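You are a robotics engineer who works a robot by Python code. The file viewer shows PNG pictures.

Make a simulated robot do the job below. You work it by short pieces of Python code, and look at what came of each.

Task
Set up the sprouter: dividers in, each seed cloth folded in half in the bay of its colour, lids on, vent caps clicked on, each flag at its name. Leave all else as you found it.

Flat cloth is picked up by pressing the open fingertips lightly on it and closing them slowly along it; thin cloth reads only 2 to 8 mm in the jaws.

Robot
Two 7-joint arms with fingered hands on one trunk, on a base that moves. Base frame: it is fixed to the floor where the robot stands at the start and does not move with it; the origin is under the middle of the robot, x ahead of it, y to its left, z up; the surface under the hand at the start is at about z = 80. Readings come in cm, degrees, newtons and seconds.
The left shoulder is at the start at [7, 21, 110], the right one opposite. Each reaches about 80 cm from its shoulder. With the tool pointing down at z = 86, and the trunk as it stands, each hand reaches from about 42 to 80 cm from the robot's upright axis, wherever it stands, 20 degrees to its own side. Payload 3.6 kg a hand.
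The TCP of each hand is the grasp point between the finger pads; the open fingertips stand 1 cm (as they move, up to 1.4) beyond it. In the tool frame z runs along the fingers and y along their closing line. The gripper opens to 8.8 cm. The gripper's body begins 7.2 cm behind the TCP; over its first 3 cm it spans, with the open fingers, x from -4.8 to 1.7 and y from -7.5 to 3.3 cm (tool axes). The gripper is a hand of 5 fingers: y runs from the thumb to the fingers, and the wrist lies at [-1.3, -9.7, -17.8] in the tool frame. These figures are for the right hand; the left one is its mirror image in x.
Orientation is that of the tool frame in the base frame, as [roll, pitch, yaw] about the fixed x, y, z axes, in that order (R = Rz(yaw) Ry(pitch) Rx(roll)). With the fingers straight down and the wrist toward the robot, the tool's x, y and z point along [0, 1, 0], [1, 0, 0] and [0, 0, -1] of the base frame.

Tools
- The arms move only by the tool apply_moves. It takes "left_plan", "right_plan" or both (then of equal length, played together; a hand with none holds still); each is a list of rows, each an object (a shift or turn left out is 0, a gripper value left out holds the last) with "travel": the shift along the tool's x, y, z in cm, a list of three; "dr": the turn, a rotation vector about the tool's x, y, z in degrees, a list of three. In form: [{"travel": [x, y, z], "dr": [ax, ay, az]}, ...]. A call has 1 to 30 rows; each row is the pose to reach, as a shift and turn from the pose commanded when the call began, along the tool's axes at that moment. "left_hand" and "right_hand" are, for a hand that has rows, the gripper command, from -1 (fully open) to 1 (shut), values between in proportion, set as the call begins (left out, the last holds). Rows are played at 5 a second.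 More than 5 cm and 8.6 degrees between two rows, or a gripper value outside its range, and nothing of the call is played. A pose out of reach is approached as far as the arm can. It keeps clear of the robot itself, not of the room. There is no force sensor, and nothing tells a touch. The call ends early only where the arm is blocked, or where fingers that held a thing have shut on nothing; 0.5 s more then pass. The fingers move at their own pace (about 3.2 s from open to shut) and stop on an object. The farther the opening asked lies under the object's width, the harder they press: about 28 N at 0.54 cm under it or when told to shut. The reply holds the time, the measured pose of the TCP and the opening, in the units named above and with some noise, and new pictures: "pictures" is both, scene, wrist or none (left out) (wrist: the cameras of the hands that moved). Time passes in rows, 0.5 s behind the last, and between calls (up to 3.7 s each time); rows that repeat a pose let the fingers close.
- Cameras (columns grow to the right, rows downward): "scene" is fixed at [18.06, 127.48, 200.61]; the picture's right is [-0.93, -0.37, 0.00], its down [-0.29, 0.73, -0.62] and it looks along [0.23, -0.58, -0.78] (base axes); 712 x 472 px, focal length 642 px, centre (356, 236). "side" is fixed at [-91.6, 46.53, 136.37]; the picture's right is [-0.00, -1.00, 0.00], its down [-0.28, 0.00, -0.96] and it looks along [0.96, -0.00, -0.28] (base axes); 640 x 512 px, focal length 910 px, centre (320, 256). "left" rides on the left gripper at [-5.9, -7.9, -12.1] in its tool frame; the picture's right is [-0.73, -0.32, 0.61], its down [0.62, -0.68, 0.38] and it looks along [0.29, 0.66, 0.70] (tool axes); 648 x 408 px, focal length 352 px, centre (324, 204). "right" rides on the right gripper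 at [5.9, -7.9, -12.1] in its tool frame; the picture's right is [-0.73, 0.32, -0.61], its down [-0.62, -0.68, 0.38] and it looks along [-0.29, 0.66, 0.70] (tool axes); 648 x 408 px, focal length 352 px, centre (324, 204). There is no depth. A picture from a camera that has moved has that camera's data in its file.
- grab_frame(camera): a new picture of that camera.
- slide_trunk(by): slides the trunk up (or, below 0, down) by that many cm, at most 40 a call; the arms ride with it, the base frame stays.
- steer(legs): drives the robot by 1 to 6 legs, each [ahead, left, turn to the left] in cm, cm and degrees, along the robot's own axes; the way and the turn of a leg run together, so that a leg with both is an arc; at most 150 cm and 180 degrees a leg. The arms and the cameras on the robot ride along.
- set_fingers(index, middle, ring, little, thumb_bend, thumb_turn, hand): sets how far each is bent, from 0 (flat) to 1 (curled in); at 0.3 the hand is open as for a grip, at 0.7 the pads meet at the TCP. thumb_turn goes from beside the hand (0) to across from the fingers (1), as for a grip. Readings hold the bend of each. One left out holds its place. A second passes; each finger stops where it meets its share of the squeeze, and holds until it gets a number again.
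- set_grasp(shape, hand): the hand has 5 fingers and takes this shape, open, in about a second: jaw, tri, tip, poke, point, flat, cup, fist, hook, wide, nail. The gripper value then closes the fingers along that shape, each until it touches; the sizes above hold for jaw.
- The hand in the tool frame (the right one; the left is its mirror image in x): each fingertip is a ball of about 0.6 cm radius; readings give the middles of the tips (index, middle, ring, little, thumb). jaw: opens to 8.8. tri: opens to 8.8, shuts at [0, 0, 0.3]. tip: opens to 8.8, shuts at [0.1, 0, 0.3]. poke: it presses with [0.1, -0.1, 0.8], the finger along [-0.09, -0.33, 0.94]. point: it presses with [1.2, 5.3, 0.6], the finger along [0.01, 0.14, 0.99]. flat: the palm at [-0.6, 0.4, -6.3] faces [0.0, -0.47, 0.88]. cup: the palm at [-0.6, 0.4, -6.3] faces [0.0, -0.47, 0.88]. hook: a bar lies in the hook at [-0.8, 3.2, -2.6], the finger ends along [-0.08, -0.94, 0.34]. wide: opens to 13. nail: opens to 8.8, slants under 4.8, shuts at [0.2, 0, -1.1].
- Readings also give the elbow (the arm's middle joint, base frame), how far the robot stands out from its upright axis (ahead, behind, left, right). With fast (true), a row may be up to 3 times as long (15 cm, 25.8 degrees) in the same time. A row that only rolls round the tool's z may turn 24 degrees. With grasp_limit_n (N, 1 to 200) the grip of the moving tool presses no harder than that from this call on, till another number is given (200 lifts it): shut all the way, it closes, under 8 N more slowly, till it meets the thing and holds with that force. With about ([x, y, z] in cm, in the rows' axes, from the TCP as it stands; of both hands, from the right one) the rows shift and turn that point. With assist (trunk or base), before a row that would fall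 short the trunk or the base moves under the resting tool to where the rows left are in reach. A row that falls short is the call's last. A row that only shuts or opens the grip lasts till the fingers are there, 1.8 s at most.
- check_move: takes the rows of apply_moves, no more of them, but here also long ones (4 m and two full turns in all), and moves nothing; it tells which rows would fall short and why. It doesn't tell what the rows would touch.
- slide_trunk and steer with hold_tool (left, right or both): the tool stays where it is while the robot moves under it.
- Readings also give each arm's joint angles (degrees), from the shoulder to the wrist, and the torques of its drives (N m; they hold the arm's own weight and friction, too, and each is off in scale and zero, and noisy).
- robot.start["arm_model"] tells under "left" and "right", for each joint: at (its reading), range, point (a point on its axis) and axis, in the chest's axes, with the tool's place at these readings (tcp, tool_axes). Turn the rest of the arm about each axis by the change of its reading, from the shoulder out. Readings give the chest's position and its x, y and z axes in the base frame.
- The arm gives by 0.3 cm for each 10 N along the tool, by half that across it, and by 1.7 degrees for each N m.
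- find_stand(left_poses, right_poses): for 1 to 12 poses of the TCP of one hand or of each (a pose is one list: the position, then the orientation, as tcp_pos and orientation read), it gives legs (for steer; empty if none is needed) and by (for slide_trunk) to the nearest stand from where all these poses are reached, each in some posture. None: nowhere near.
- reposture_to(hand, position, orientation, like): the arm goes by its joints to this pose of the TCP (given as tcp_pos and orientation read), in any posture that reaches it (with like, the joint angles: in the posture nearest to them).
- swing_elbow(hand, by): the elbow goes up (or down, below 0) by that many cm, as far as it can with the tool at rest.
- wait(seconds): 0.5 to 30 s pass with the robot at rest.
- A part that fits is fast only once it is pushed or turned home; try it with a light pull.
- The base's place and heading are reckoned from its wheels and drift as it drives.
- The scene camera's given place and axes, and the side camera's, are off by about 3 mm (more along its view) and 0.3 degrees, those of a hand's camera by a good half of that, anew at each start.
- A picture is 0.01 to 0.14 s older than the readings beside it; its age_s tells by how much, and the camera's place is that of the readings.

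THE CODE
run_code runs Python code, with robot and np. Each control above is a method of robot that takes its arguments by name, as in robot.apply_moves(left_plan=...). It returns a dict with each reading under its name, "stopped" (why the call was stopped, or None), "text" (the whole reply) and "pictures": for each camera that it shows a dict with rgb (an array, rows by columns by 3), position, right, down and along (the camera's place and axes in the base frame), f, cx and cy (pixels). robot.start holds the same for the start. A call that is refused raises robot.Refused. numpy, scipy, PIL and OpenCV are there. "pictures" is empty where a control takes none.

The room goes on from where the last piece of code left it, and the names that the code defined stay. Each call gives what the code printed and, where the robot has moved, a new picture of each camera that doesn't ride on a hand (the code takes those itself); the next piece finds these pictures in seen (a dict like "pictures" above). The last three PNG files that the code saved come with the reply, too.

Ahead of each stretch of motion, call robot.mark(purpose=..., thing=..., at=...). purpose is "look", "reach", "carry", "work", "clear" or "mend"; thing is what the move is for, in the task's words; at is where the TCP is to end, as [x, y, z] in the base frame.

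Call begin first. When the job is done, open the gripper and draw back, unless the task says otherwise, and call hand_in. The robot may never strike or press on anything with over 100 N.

Request:
begin()

```text
The code runs in /workdir/runs/start0.
clock: 0.0
left_tcp_pos: [34.05, 45.58, 102.29]
left_orientation: [180.0, 0.1, 89.9]
left_grip_width: 8.78
left_shape: jaw
left_bend: [0.3, 0.3, 0.3, 0.3, 0.3, 0.97]
left_fingertips: [[-0.55, 4.94, 0.21], [0.88, 4.99, 0.3], [2.33, 5.01, 0.03], [3.6, 4.82, -1.61], [-0.01, -5.02, 0.08]]
left_joint angles: [-66.3, 67.4, 95.1, 125.7, 89.9, -81.0, 13.2]
left_joint torques: [1.48, 4.48, 5.04, -0.46, -0.1, 0.48, -0.02]
left_elbow: [-1.5, 50.5, 106.5]
right_tcp_pos: [52.8, 5.39, 108.01]
right_orientation: [-179.9, 0.0, 90.0]
right_grip_width: 8.78
right_shape: jaw
right_bend: [0.3, 0.3, 0.3, 0.3, 0.3, 0.97]
right_fingertips: [[0.53, 4.89, 0.24], [-0.86, 5.01, 0.33], [-2.29, 4.96, -0.02], [-3.6, 4.8, -1.64], [-0.07, -4.99, 0.07]]
right_joint angles: [132.1, 7.4, -112.5, 89.6, -84.4, 68.2, -99.8]
right_joint torques: [11.94, 3.26, 3.88, -3.58, -0.32, -0.17, -0.07]
right_elbow: [30.6, -22.3, 129.8]
trunk travel left (down, up): [-63.5, 30.5]
robot x, y, heading: [0.06, -0.32, -0.2]
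stands out: [59.0, 27.0, 56.0, 29.0]
chest position: [0.2, 0.19, 109.94]
chest axes: [[1.0, 0.0, -0.0018], [0.0, 1.0, -0.0018], [0.0018, 0.0018, 1.0]]
at 0 s; pictures: scene, side
```

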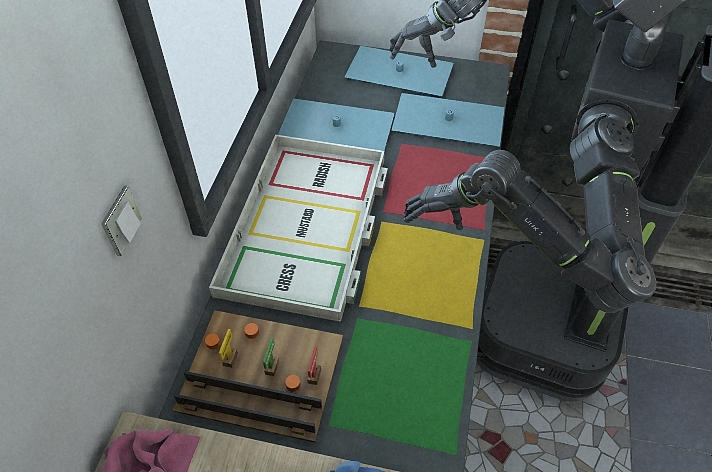

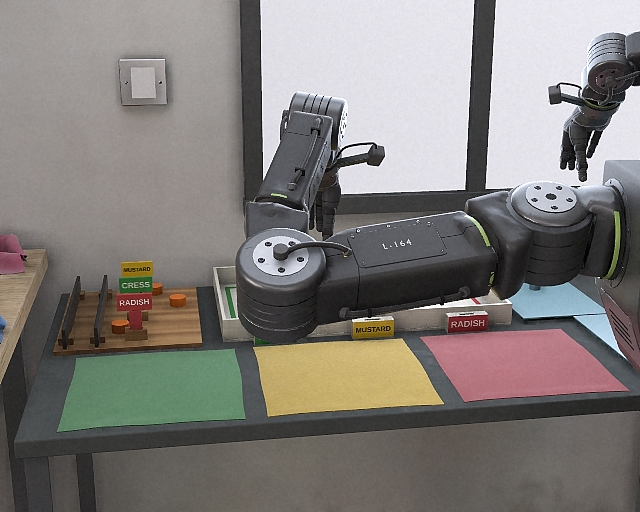

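```python
import numpy as np, cv2
from PIL import Image
print(robot.start.keys())
print(robot.start['arm_model'])
P={}
for c in ['scene','side','left','right']:
    r=robot.grab_frame(camera=c)
    print(r.keys())
    P[c]=r['pictures'][c]
    print(c,{k:v for k,v in P[c].items() if k!='rgb'})
def save(name,img,scale=1,box=None):
    if box is not None:
        img=img[box[1]:box[3],box[0]:box[2]]
    if scale!=1:
        img=cv2.resize(img,None,fx=scale,fy=scale,interpolation=cv2.INTER_CUBIC)
    Image.fromarray(img).save(name)
save('a.png',P['scene']['rgb'],3,(160,20,520,472))
save('b.png',P['left']['rgb'],2)
save('c.png',P['right']['rgb'],2)
```

```text
dict_keys(['stopped', 'text', 'clock', 'left_tcp_pos', 'left_orientation', 'left_grip_width', 'left_shape', 'left_bend', 'left_fingertips', 'left_joint angles', 'left_joint torques', 'left_elbow', 'right_tcp_pos', 'right_orientation', 'right_grip_width', 'right_shape', 'right_bend', 'right_fingertips', 'right_joint angles', 'right_joint torques', 'right_elbow', 'trunk travel left (down, up)', 'robot x, y, heading', 'stands out', 'chest position', 'chest axes', 'pictures', 'arm_model'])
{'left': {'at': [-66.28, 67.37, 95.06, 125.69, 89.94, -81.03, 13.22], 'range': [[-66.0, 170.0], [-23.0, 147.0], [-147.0, 147.0], [2.0, 144.0], [-164.0, 164.0], [-81.0, 81.0], [-172.0, 172.0]], 'point': [[6.8, 14.04, 0.05], [6.8, 20.84, 0.06], [3.56, 29.33, -1.35], [-1.65, 50.27, -3.33], [6.9, 50.98, 1.33], [23.92, 46.46, 10.39], [27.25, 46.47, 6.01]], 'axis': [[0.0, -1.0, -0.0018], [0.4038, 0.0016, -0.9148], [0.352, -0.9233, 0.1537], [0.4768, 0.0355, -0.8783], [-0.8595, 0.228, -0.4574], [-0.1835, -0.973, -0.1402], [-0.6052, -0.0006, 0.7961]], 'slides': [False, False, False, False, False, False, False], 'tcp': [33.68, 45.22, -7.35], 'tool_axes':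 [[0.0015, 1.0, 0.0018], [1.0, -0.0015, 0.0042], [0.0042, 0.0018, -1.0]]}, 'right': {'at': [132.14, 7.44, -112.54, 89.61, -84.36, 68.2, -99.84], 'range': [[-66.0, 170.0], [-23.0, 147.0], [-147.0, 147.0], [2.0, 144.0], [-164.0, 164.0], [-81.0, 81.0], [-172.0, 172.0]], 'point': [[6.8, -14.43, 0.0], [6.8, -21.22, -0.01], [13.56, -22.43, 6.12], [30.33, -22.56, 19.84], [35.73, -14.43, 19.95], [42.69, 3.69, 16.05], [46.01, 3.71, 11.66]], 'axis': [[0.0, -1.0, -0.0018], [0.6723, 0.0013, -0.7403], [0.7341, -0.1306, 0.6664], [-0.5842, 0.3788, 0.7178], [0.3513, 0.9153, -0.1972], [-0.7856, 0.1735, -0.5939], [0.6034, 0.0023, -0.7974]], 'slides': [False, False, False, False, False, False, False], 'tcp': [52.41, 5.01, -1.71], 'tool_axes': [[0.0007, 1.0, 0.0035], [1.0, -0.0007, 0.002], [0.002, 0.0035, -1.0]]}}
dict_keys(['stopped', 'text', 'taken', 'pictures'])
scene {'position': array([ 18.06, 127.48, 200.61]), 'right': array([-0.9278, -0.3731,  0.    ]), 'down': array([-0.2927,  0.728 , -0.62  ]), 'along': array([ 0.2313, -0.5752, -0.7846]), 'f': 641.6, 'cx': 356.0, 'cy': 236.0, 'age_s': 0.027}
dict_keys(['stopped', 'text', 'taken', 'pictures'])
side {'position': array([-91.6 ,  46.53, 136.37]), 'right': array([-3.e-04, -1.e+00,  0.e+00]), 'down': array([-2.843e-01,  1.000e-04, -9.587e-01]), 'along': array([ 9.587e-01, -3.000e-04, -2.843e-01]), 'f': 909.8, 'cx': 320.0, 'cy': 256.0, 'age_s': 0.019}
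dict_keys(['stopped', 'text', 'taken', 'pictures'])
left {'position': array([ 26.15,  39.67, 114.33]), 'right': array([-0.3254, -0.7256, -0.6063]), 'down': array([-0.6783,  0.6258, -0.3851]), 'along': array([ 0.6589,  0.2859, -0.6958]), 'f': 352.3, 'cx': 324.0, 'cy': 204.0, 'age_s': 0.039}
dict_keys(['stopped', 'text', 'taken', 'pictures'])
right {'position': array([ 44.93,  11.25, 120.08]), 'right': array([ 0.3213, -0.7271,  0.6067]), 'down': array([-0.6838, -0.6213, -0.3824]), 'along': array([ 0.6551, -0.292 , -0.6969]), 'f': 352.3, 'cx': 324.0, 'cy': 204.0, 'age_s': 0.038}
at 0 s; pictures: a.png, b.png, c.png
```

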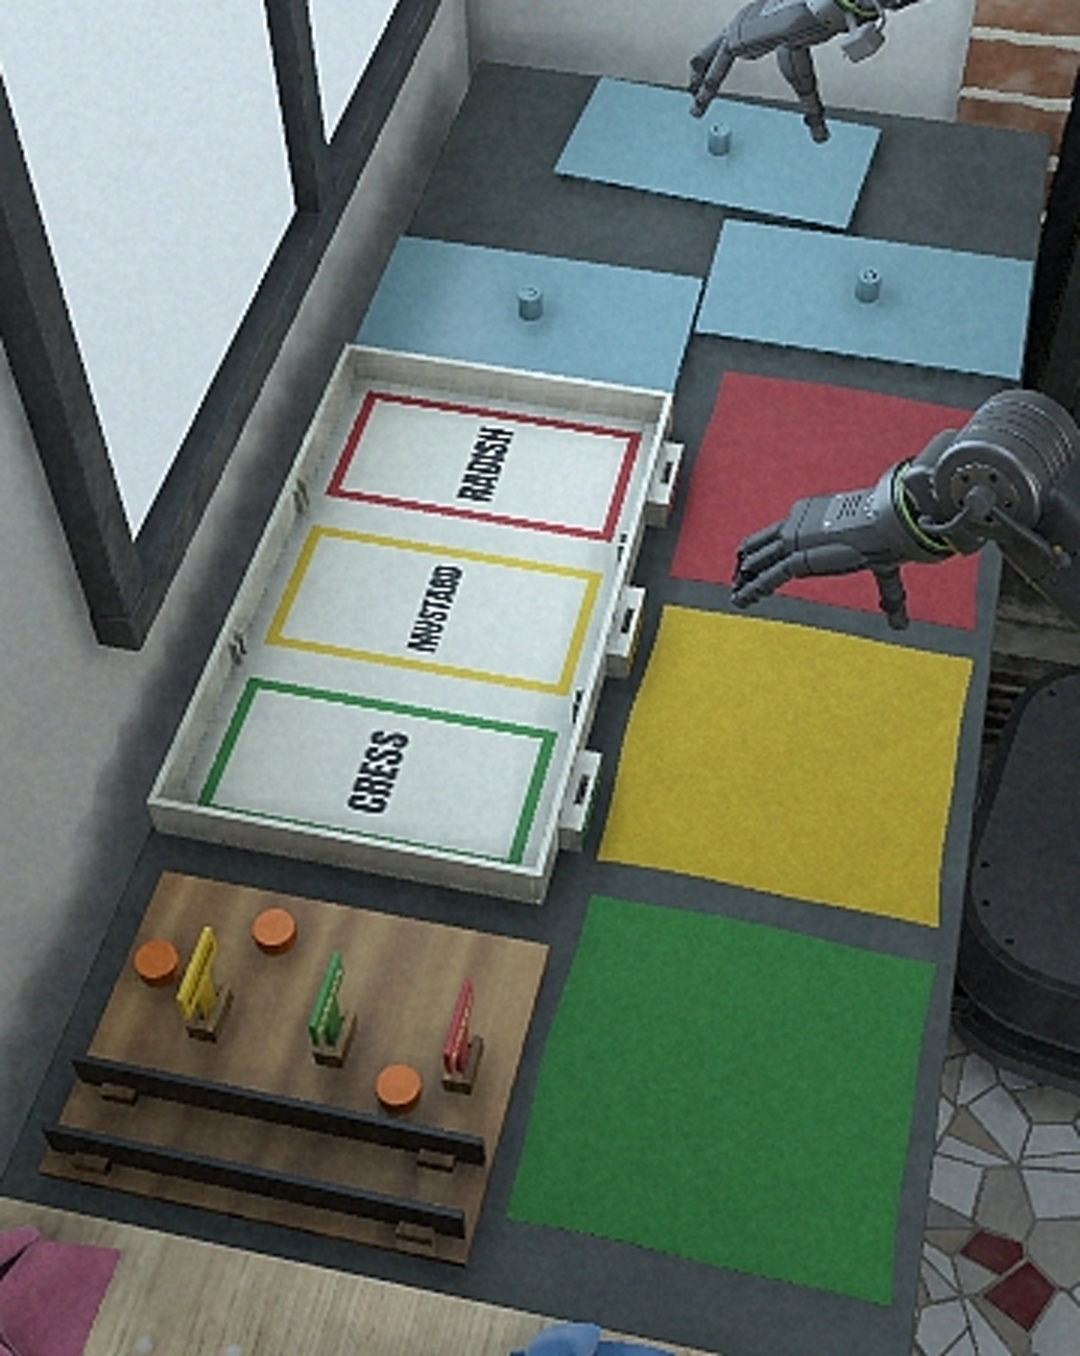

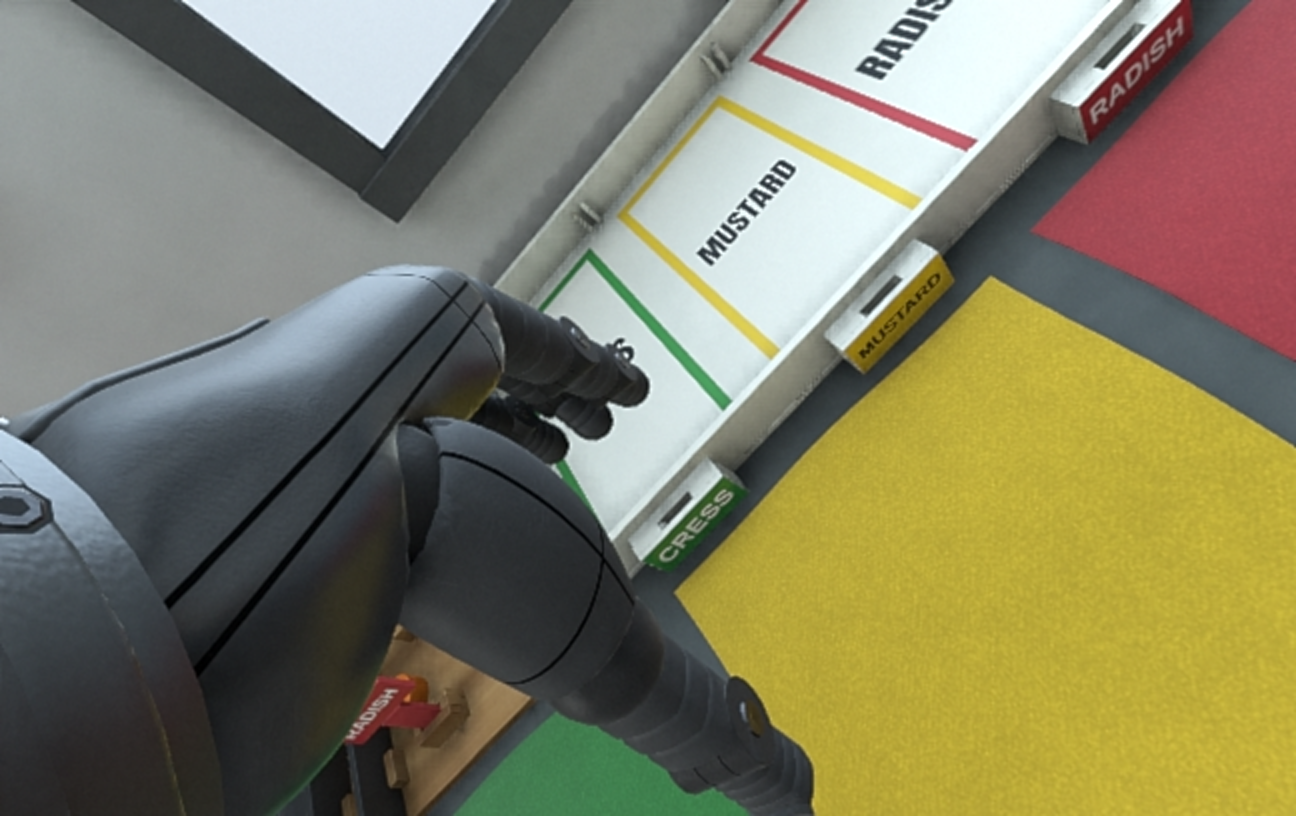

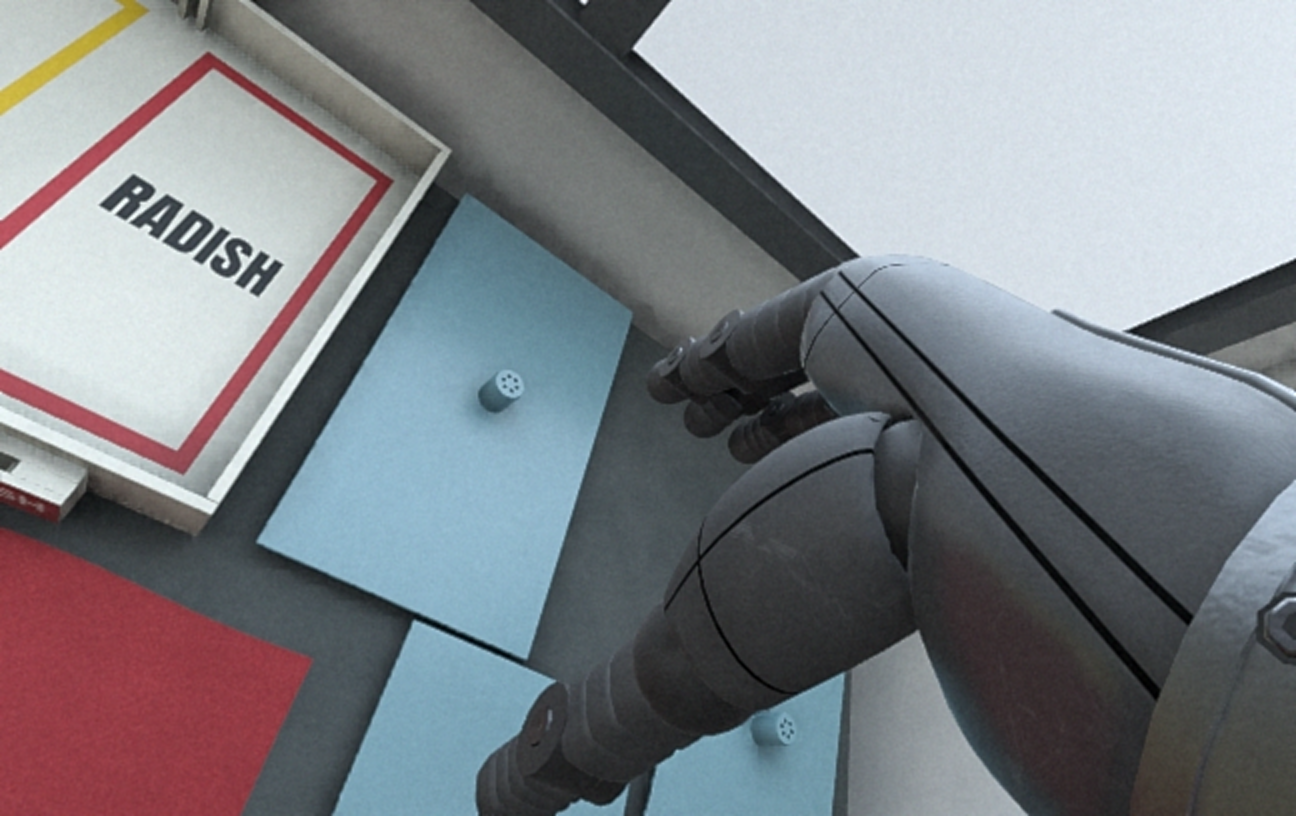

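```python
def grab(c,n=6):
    acc=None
    for i in range(n):
        p=robot.grab_frame(camera=c)['pictures'][c]
        if acc is None:
            acc=p['rgb'].astype(np.float32); pos=[p['position']]; ax=[np.array([p['right'],p['down'],p['along']])]
        else:
            acc+=p['rgb']; pos.append(p['position']); ax.append(np.array([p['right'],p['down'],p['along']]))
    q=dict(p); q['rgb']=np.clip(acc/n+0.5,0,255).astype(np.uint8)
    q['position']=np.mean(pos,0); A=np.mean(ax,0)
    u,s,vt=np.linalg.svd(A); A=u@vt
    q['right'],q['down'],q['along']=A
    return q
def ray(p,u,v):
    d=p['along']+p['right']*(u-p['cx'])/p['f']+p['down']*(v-p['cy'])/p['f']
    return p['position'],d/np.linalg.norm(d)
def bp(p,u,v,z):
    o,d=ray(p,u,v); return o+d*(z-o[2])/d[2]
def proj(p,X):
    X=np.asarray(X,float)-p['position']
    w=X@p['along']
    return np.stack([p['cx']+p['f']*(X@p['right'])/w,p['cy']+p['f']*(X@p['down'])/w],-1)
def tri(*obs):
    A=np.zeros((3,3));b=np.zeros(3)
    rs=[ray(*o) for o in obs]
    for o,d in rs:
        M=np.eye(3)-np.outer(d,d);A+=M;b+=M@o
    X=np.linalg.solve(A,b)
    return X,[float(np.linalg.norm((np.eye(3)-np.outer(d,d))@(X-o))) for o,d in rs]
def ortho(p,z,xr,yr,s=10,grid=5):
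    # rows: x decreasing downward ; cols: y decreasing to the right
    xs=np.arange(xr[1],xr[0],-1/s); ys=np.arange(yr[1],yr[0],-1/s)
    Y,X=np.meshgrid(ys,xs)
    uv=proj(p,np.stack([X,Y,np.full_like(X,z)],-1)).astype(np.float32)
    im=cv2.remap(p['rgb'],uv[...,0]-0.5,uv[...,1]-0.5,cv2.INTER_CUBIC)
    im=np.ascontiguousarray(im)
    if grid:
        ov=im.copy()
        for x in np.arange(np.ceil(xr[0]/grid)*grid,xr[1],grid):
            r=int(round((xr[1]-x)*s)); cv2.line(ov,(0,r),(im.shape[1],r),(0,255,255),1); cv2.putText(im,'%g'%x,(2,r-2),0,0.45,(255,255,0),1);cv2.putText(ov,'%g'%x,(2,r-2),0,0.45,(255,255,0),1)
        for y in np.arange(np.ceil(yr[0]/grid)*grid,yr[1],grid):
            c=int(round((yr[1]-y)*s)); cv2.line(ov,(c,0),(c,im.shape[0]),(0,255,255),1); cv2.putText(im,'%g'%y,(c+2,12),0,0.45,(255,255,0),1);cv2.putText(ov,'%g'%y,(c+2,12),0,0.45,(255,255,0),1)
        im=cv2.addWeighted(ov,0.35,im,0.65,0)
    return im
def crop(p,box,sc,step=10,pts=None,gamma=1):
    im=p['rgb'][box[1]:box[3],box[0]:box[2]]
    if gamma!=1: im=(255*(im/255.)**gamma).astype(np.uint8)
    im=cv2.resize(im,None,fx=sc,fy=sc,interpolation=cv2.INTER_CUBIC)
    im=np.ascontiguousarray(im)
    if step:
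      for u in range((box[0]//step+1)*step,box[2],step):
        c=int((u-box[0])*sc); cv2.line(im,(c,0),(c,8),(0,255,255),1); cv2.putText(im,str(u),(c-12,20),0,0.4,(0,255,255),1)
      for v in range((box[1]//step+1)*step,box[3],step):
        c=int((v-box[1])*sc); cv2.line(im,(0,c),(8,c),(0,255,255),1); cv2.putText(im,str(v),(10,c+4),0,0.4,(0,255,255),1)
    if pts is not None:
        for X in pts:
            u,v=proj(p,X); cv2.drawMarker(im,(int((u-box[0])*sc),int((v-box[1])*sc)),(255,0,255),cv2.MARKER_CROSS,10,1)
    return im
def sv(n,im): Image.fromarray(im).save(n)
P0={c:grab(c,12) for c in ['scene','side','left','right']}
sv('a.png',ortho(P0['scene'],80,(15,85),(-40,105),10))
sv('b.png',crop(P0['side'],(40,240,240,380),7))
sv('c.png',crop(P0['scene'],(165,290,365,450),7))
```

```text
at 0 s; pictures: a.png, b.png, c.png
```

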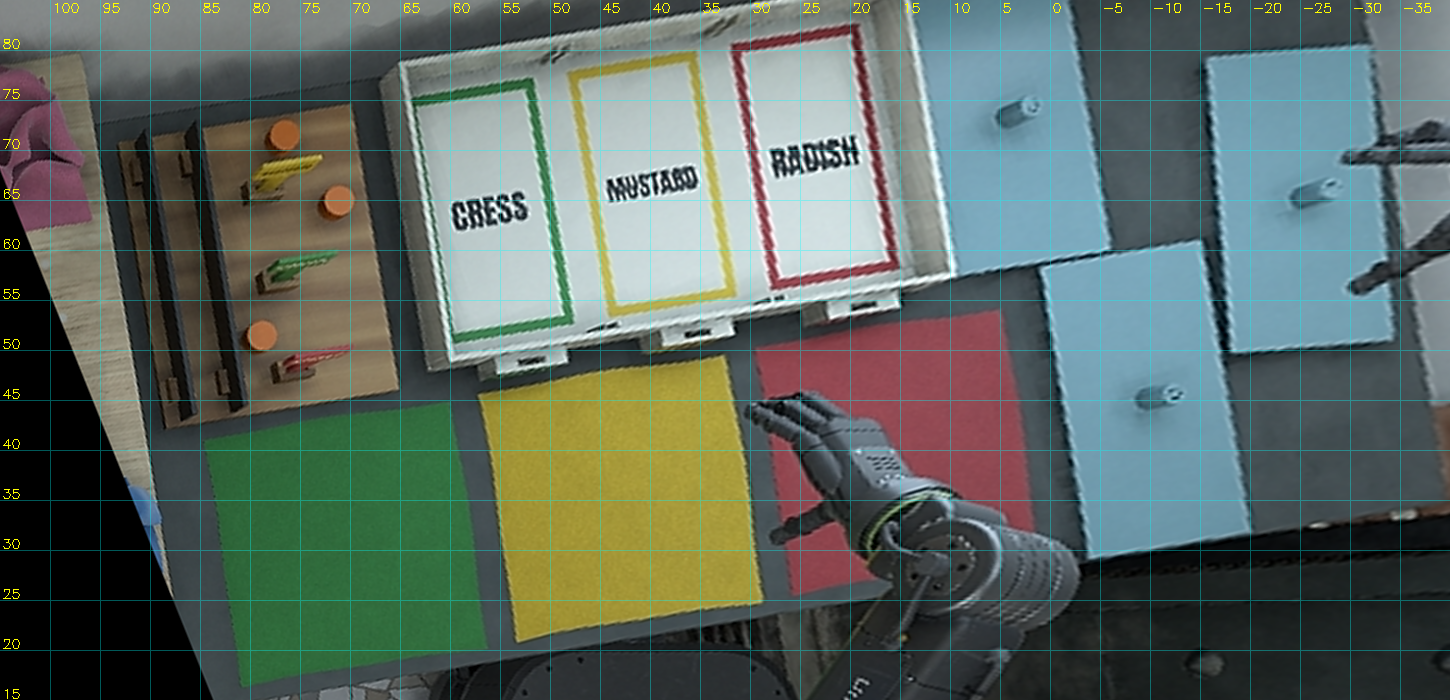

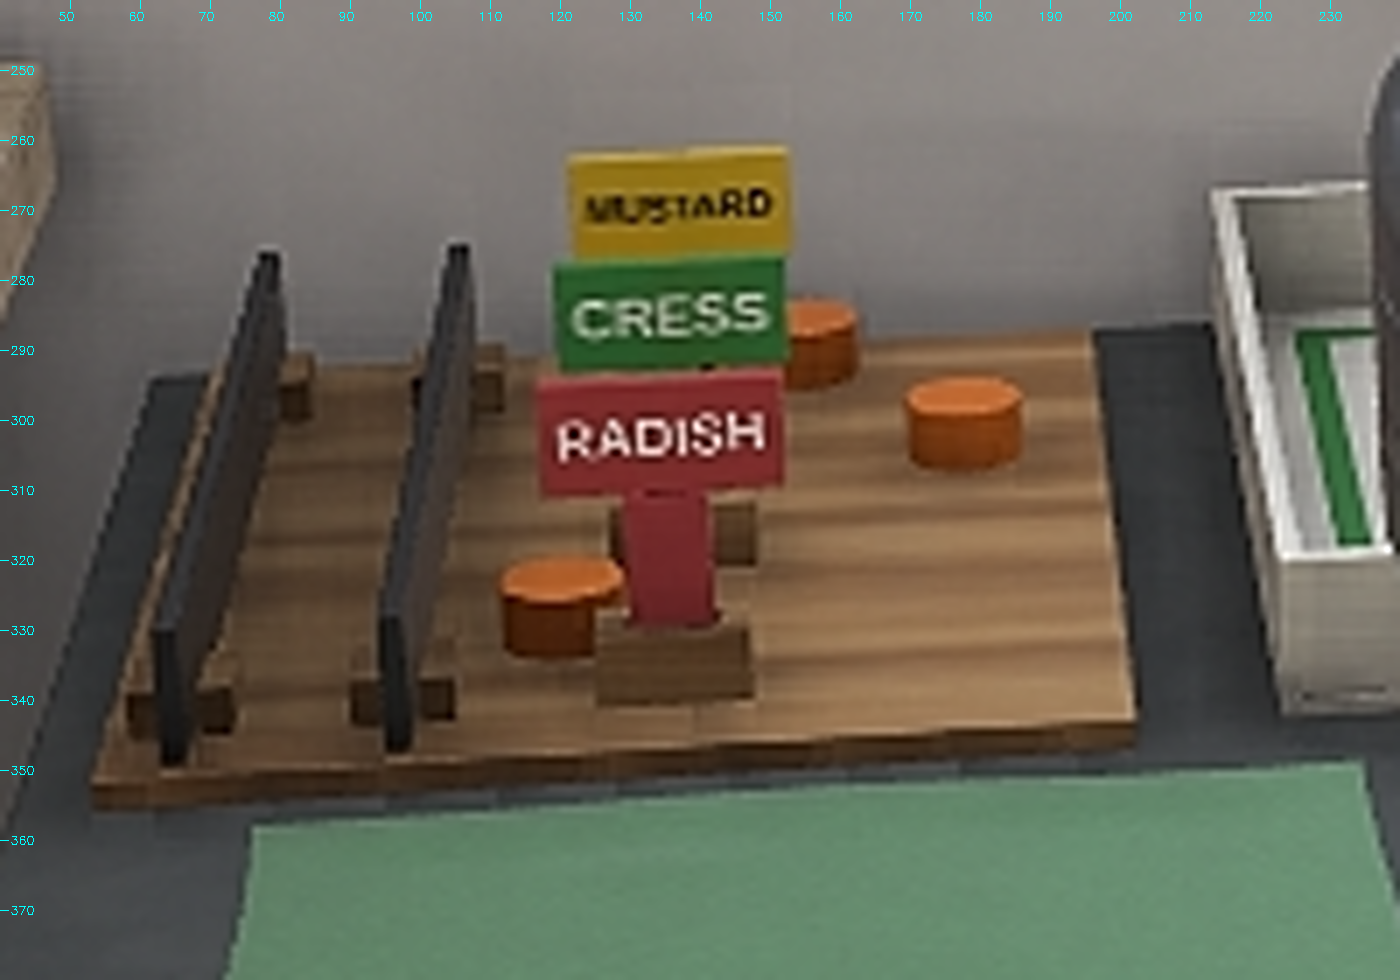

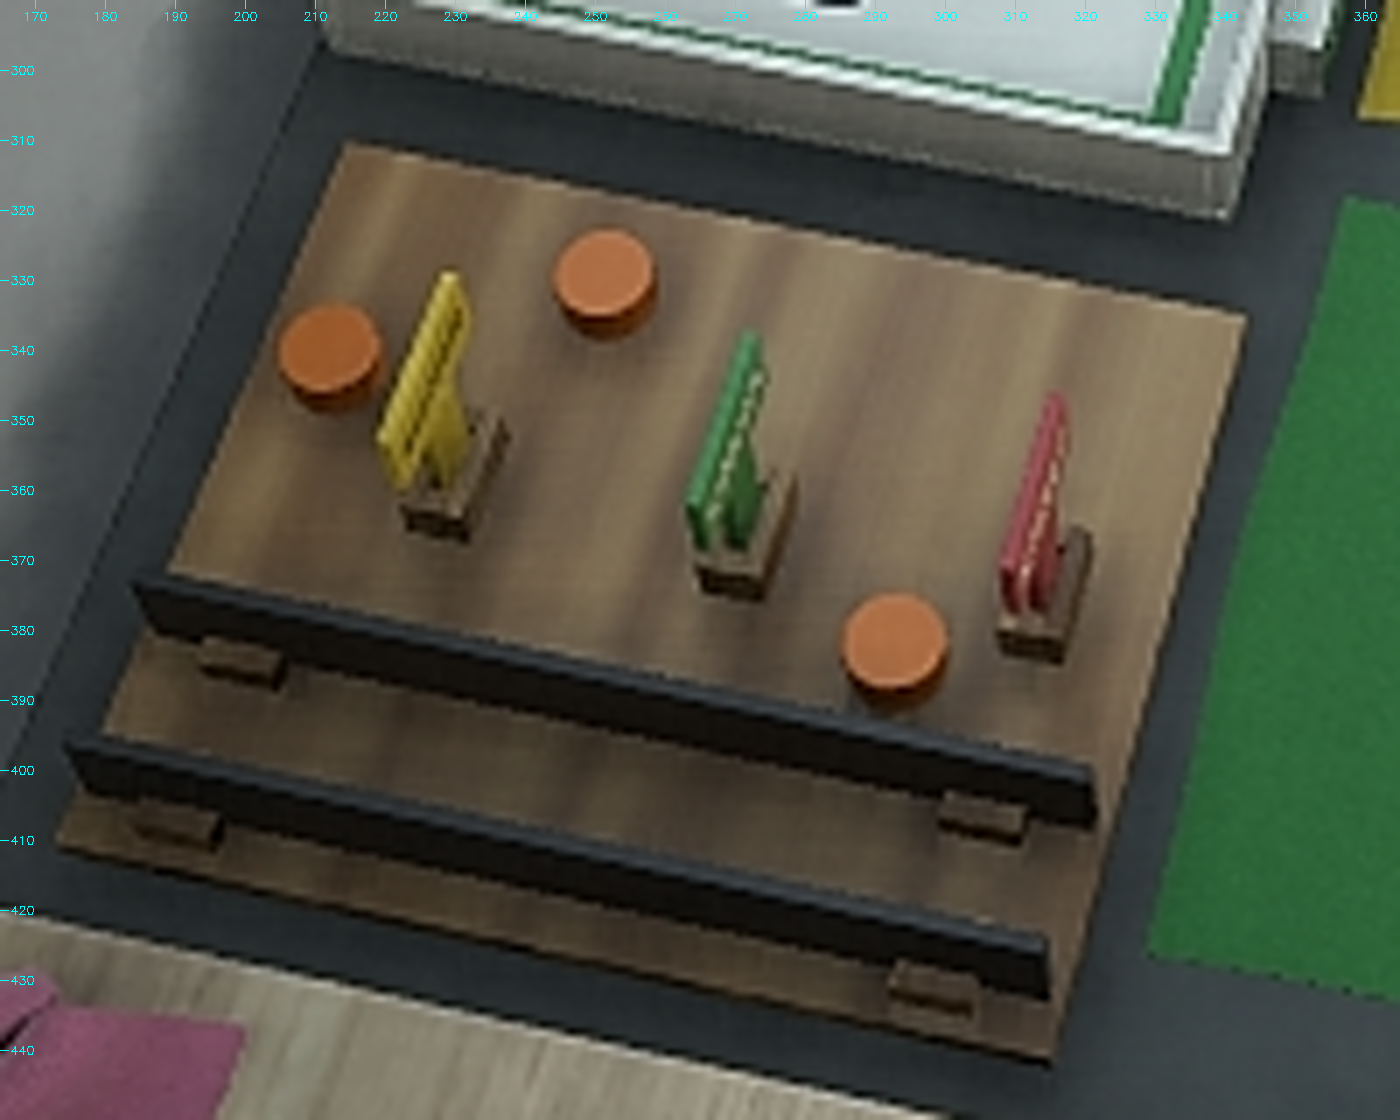

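```python
sv('a.png',crop(P0['scene'],(200,125,400,330),7))
sv('b.png',crop(P0['side'],(200,250,640,440),3.5,20))
sv('c.png',crop(P0['left'],(220,0,620,300),4,20))
```

```text
at 0 s; pictures: a.png, b.png, c.png
```

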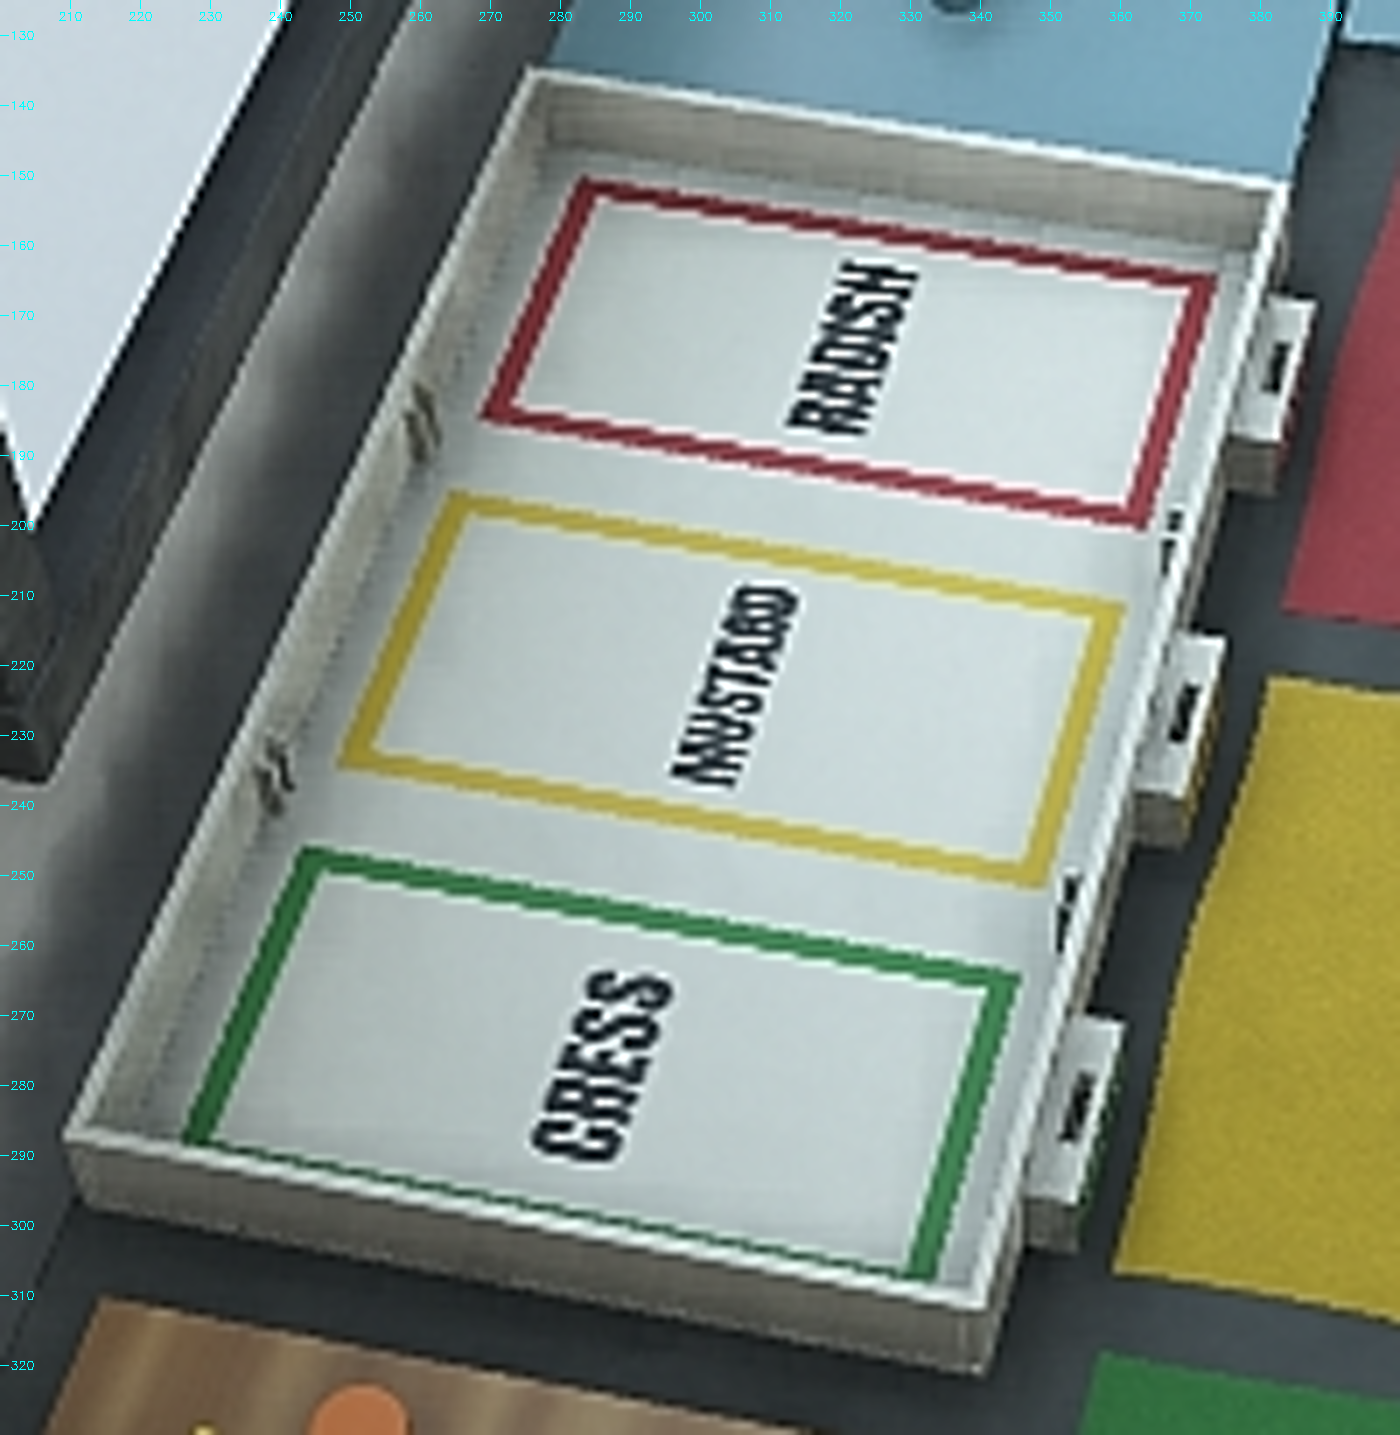

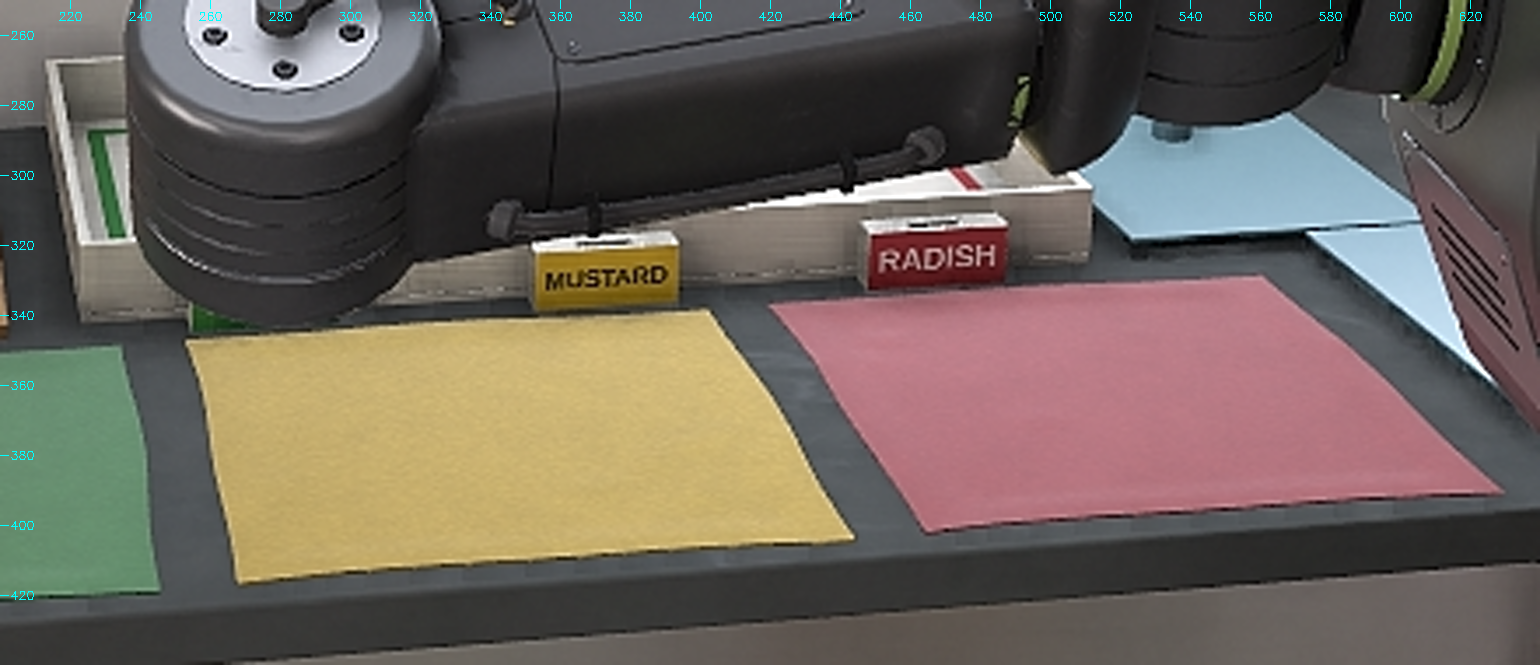

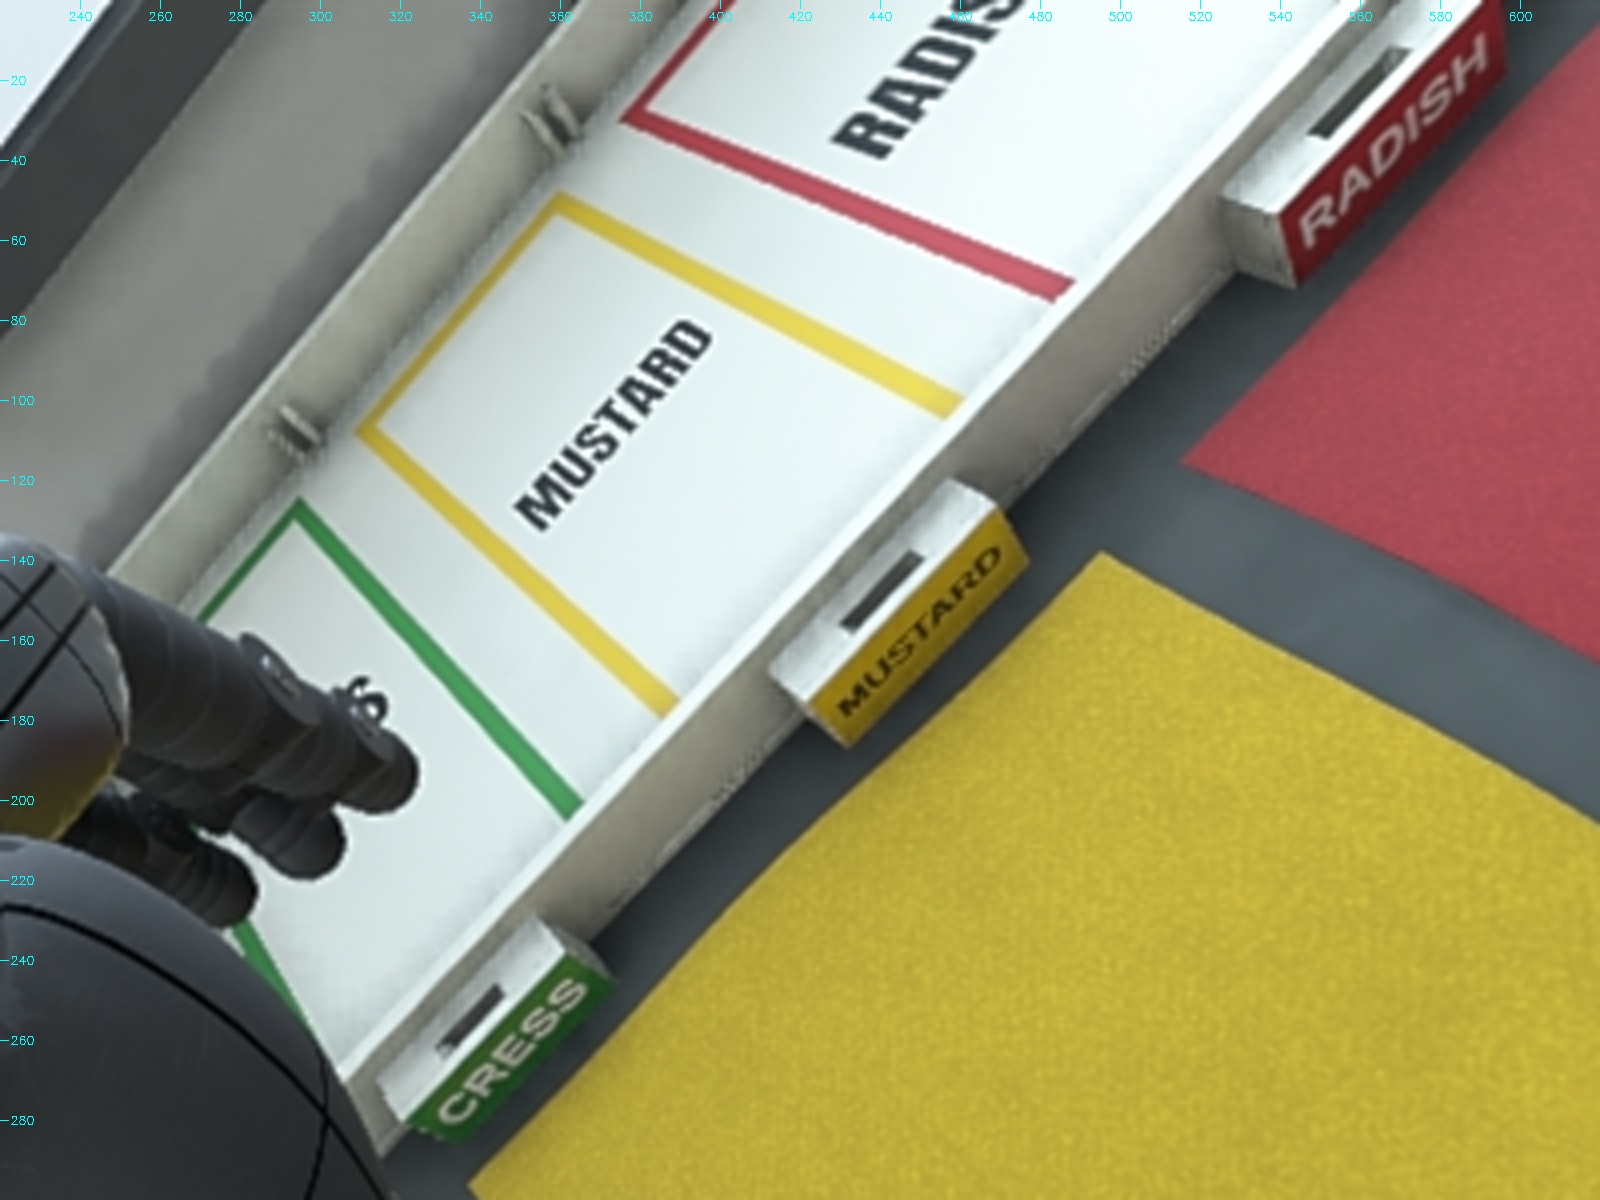

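```python
sv('a.png',crop(P0['scene'],(270,35,520,165),6))
sv('b.png',crop(P0['right'],(0,0,340,340),4,20))
sv('c.png',crop(P0['side'],(440,250,640,410),7,10))
```

```text
at 0 s; pictures: a.png, b.png, c.png
```

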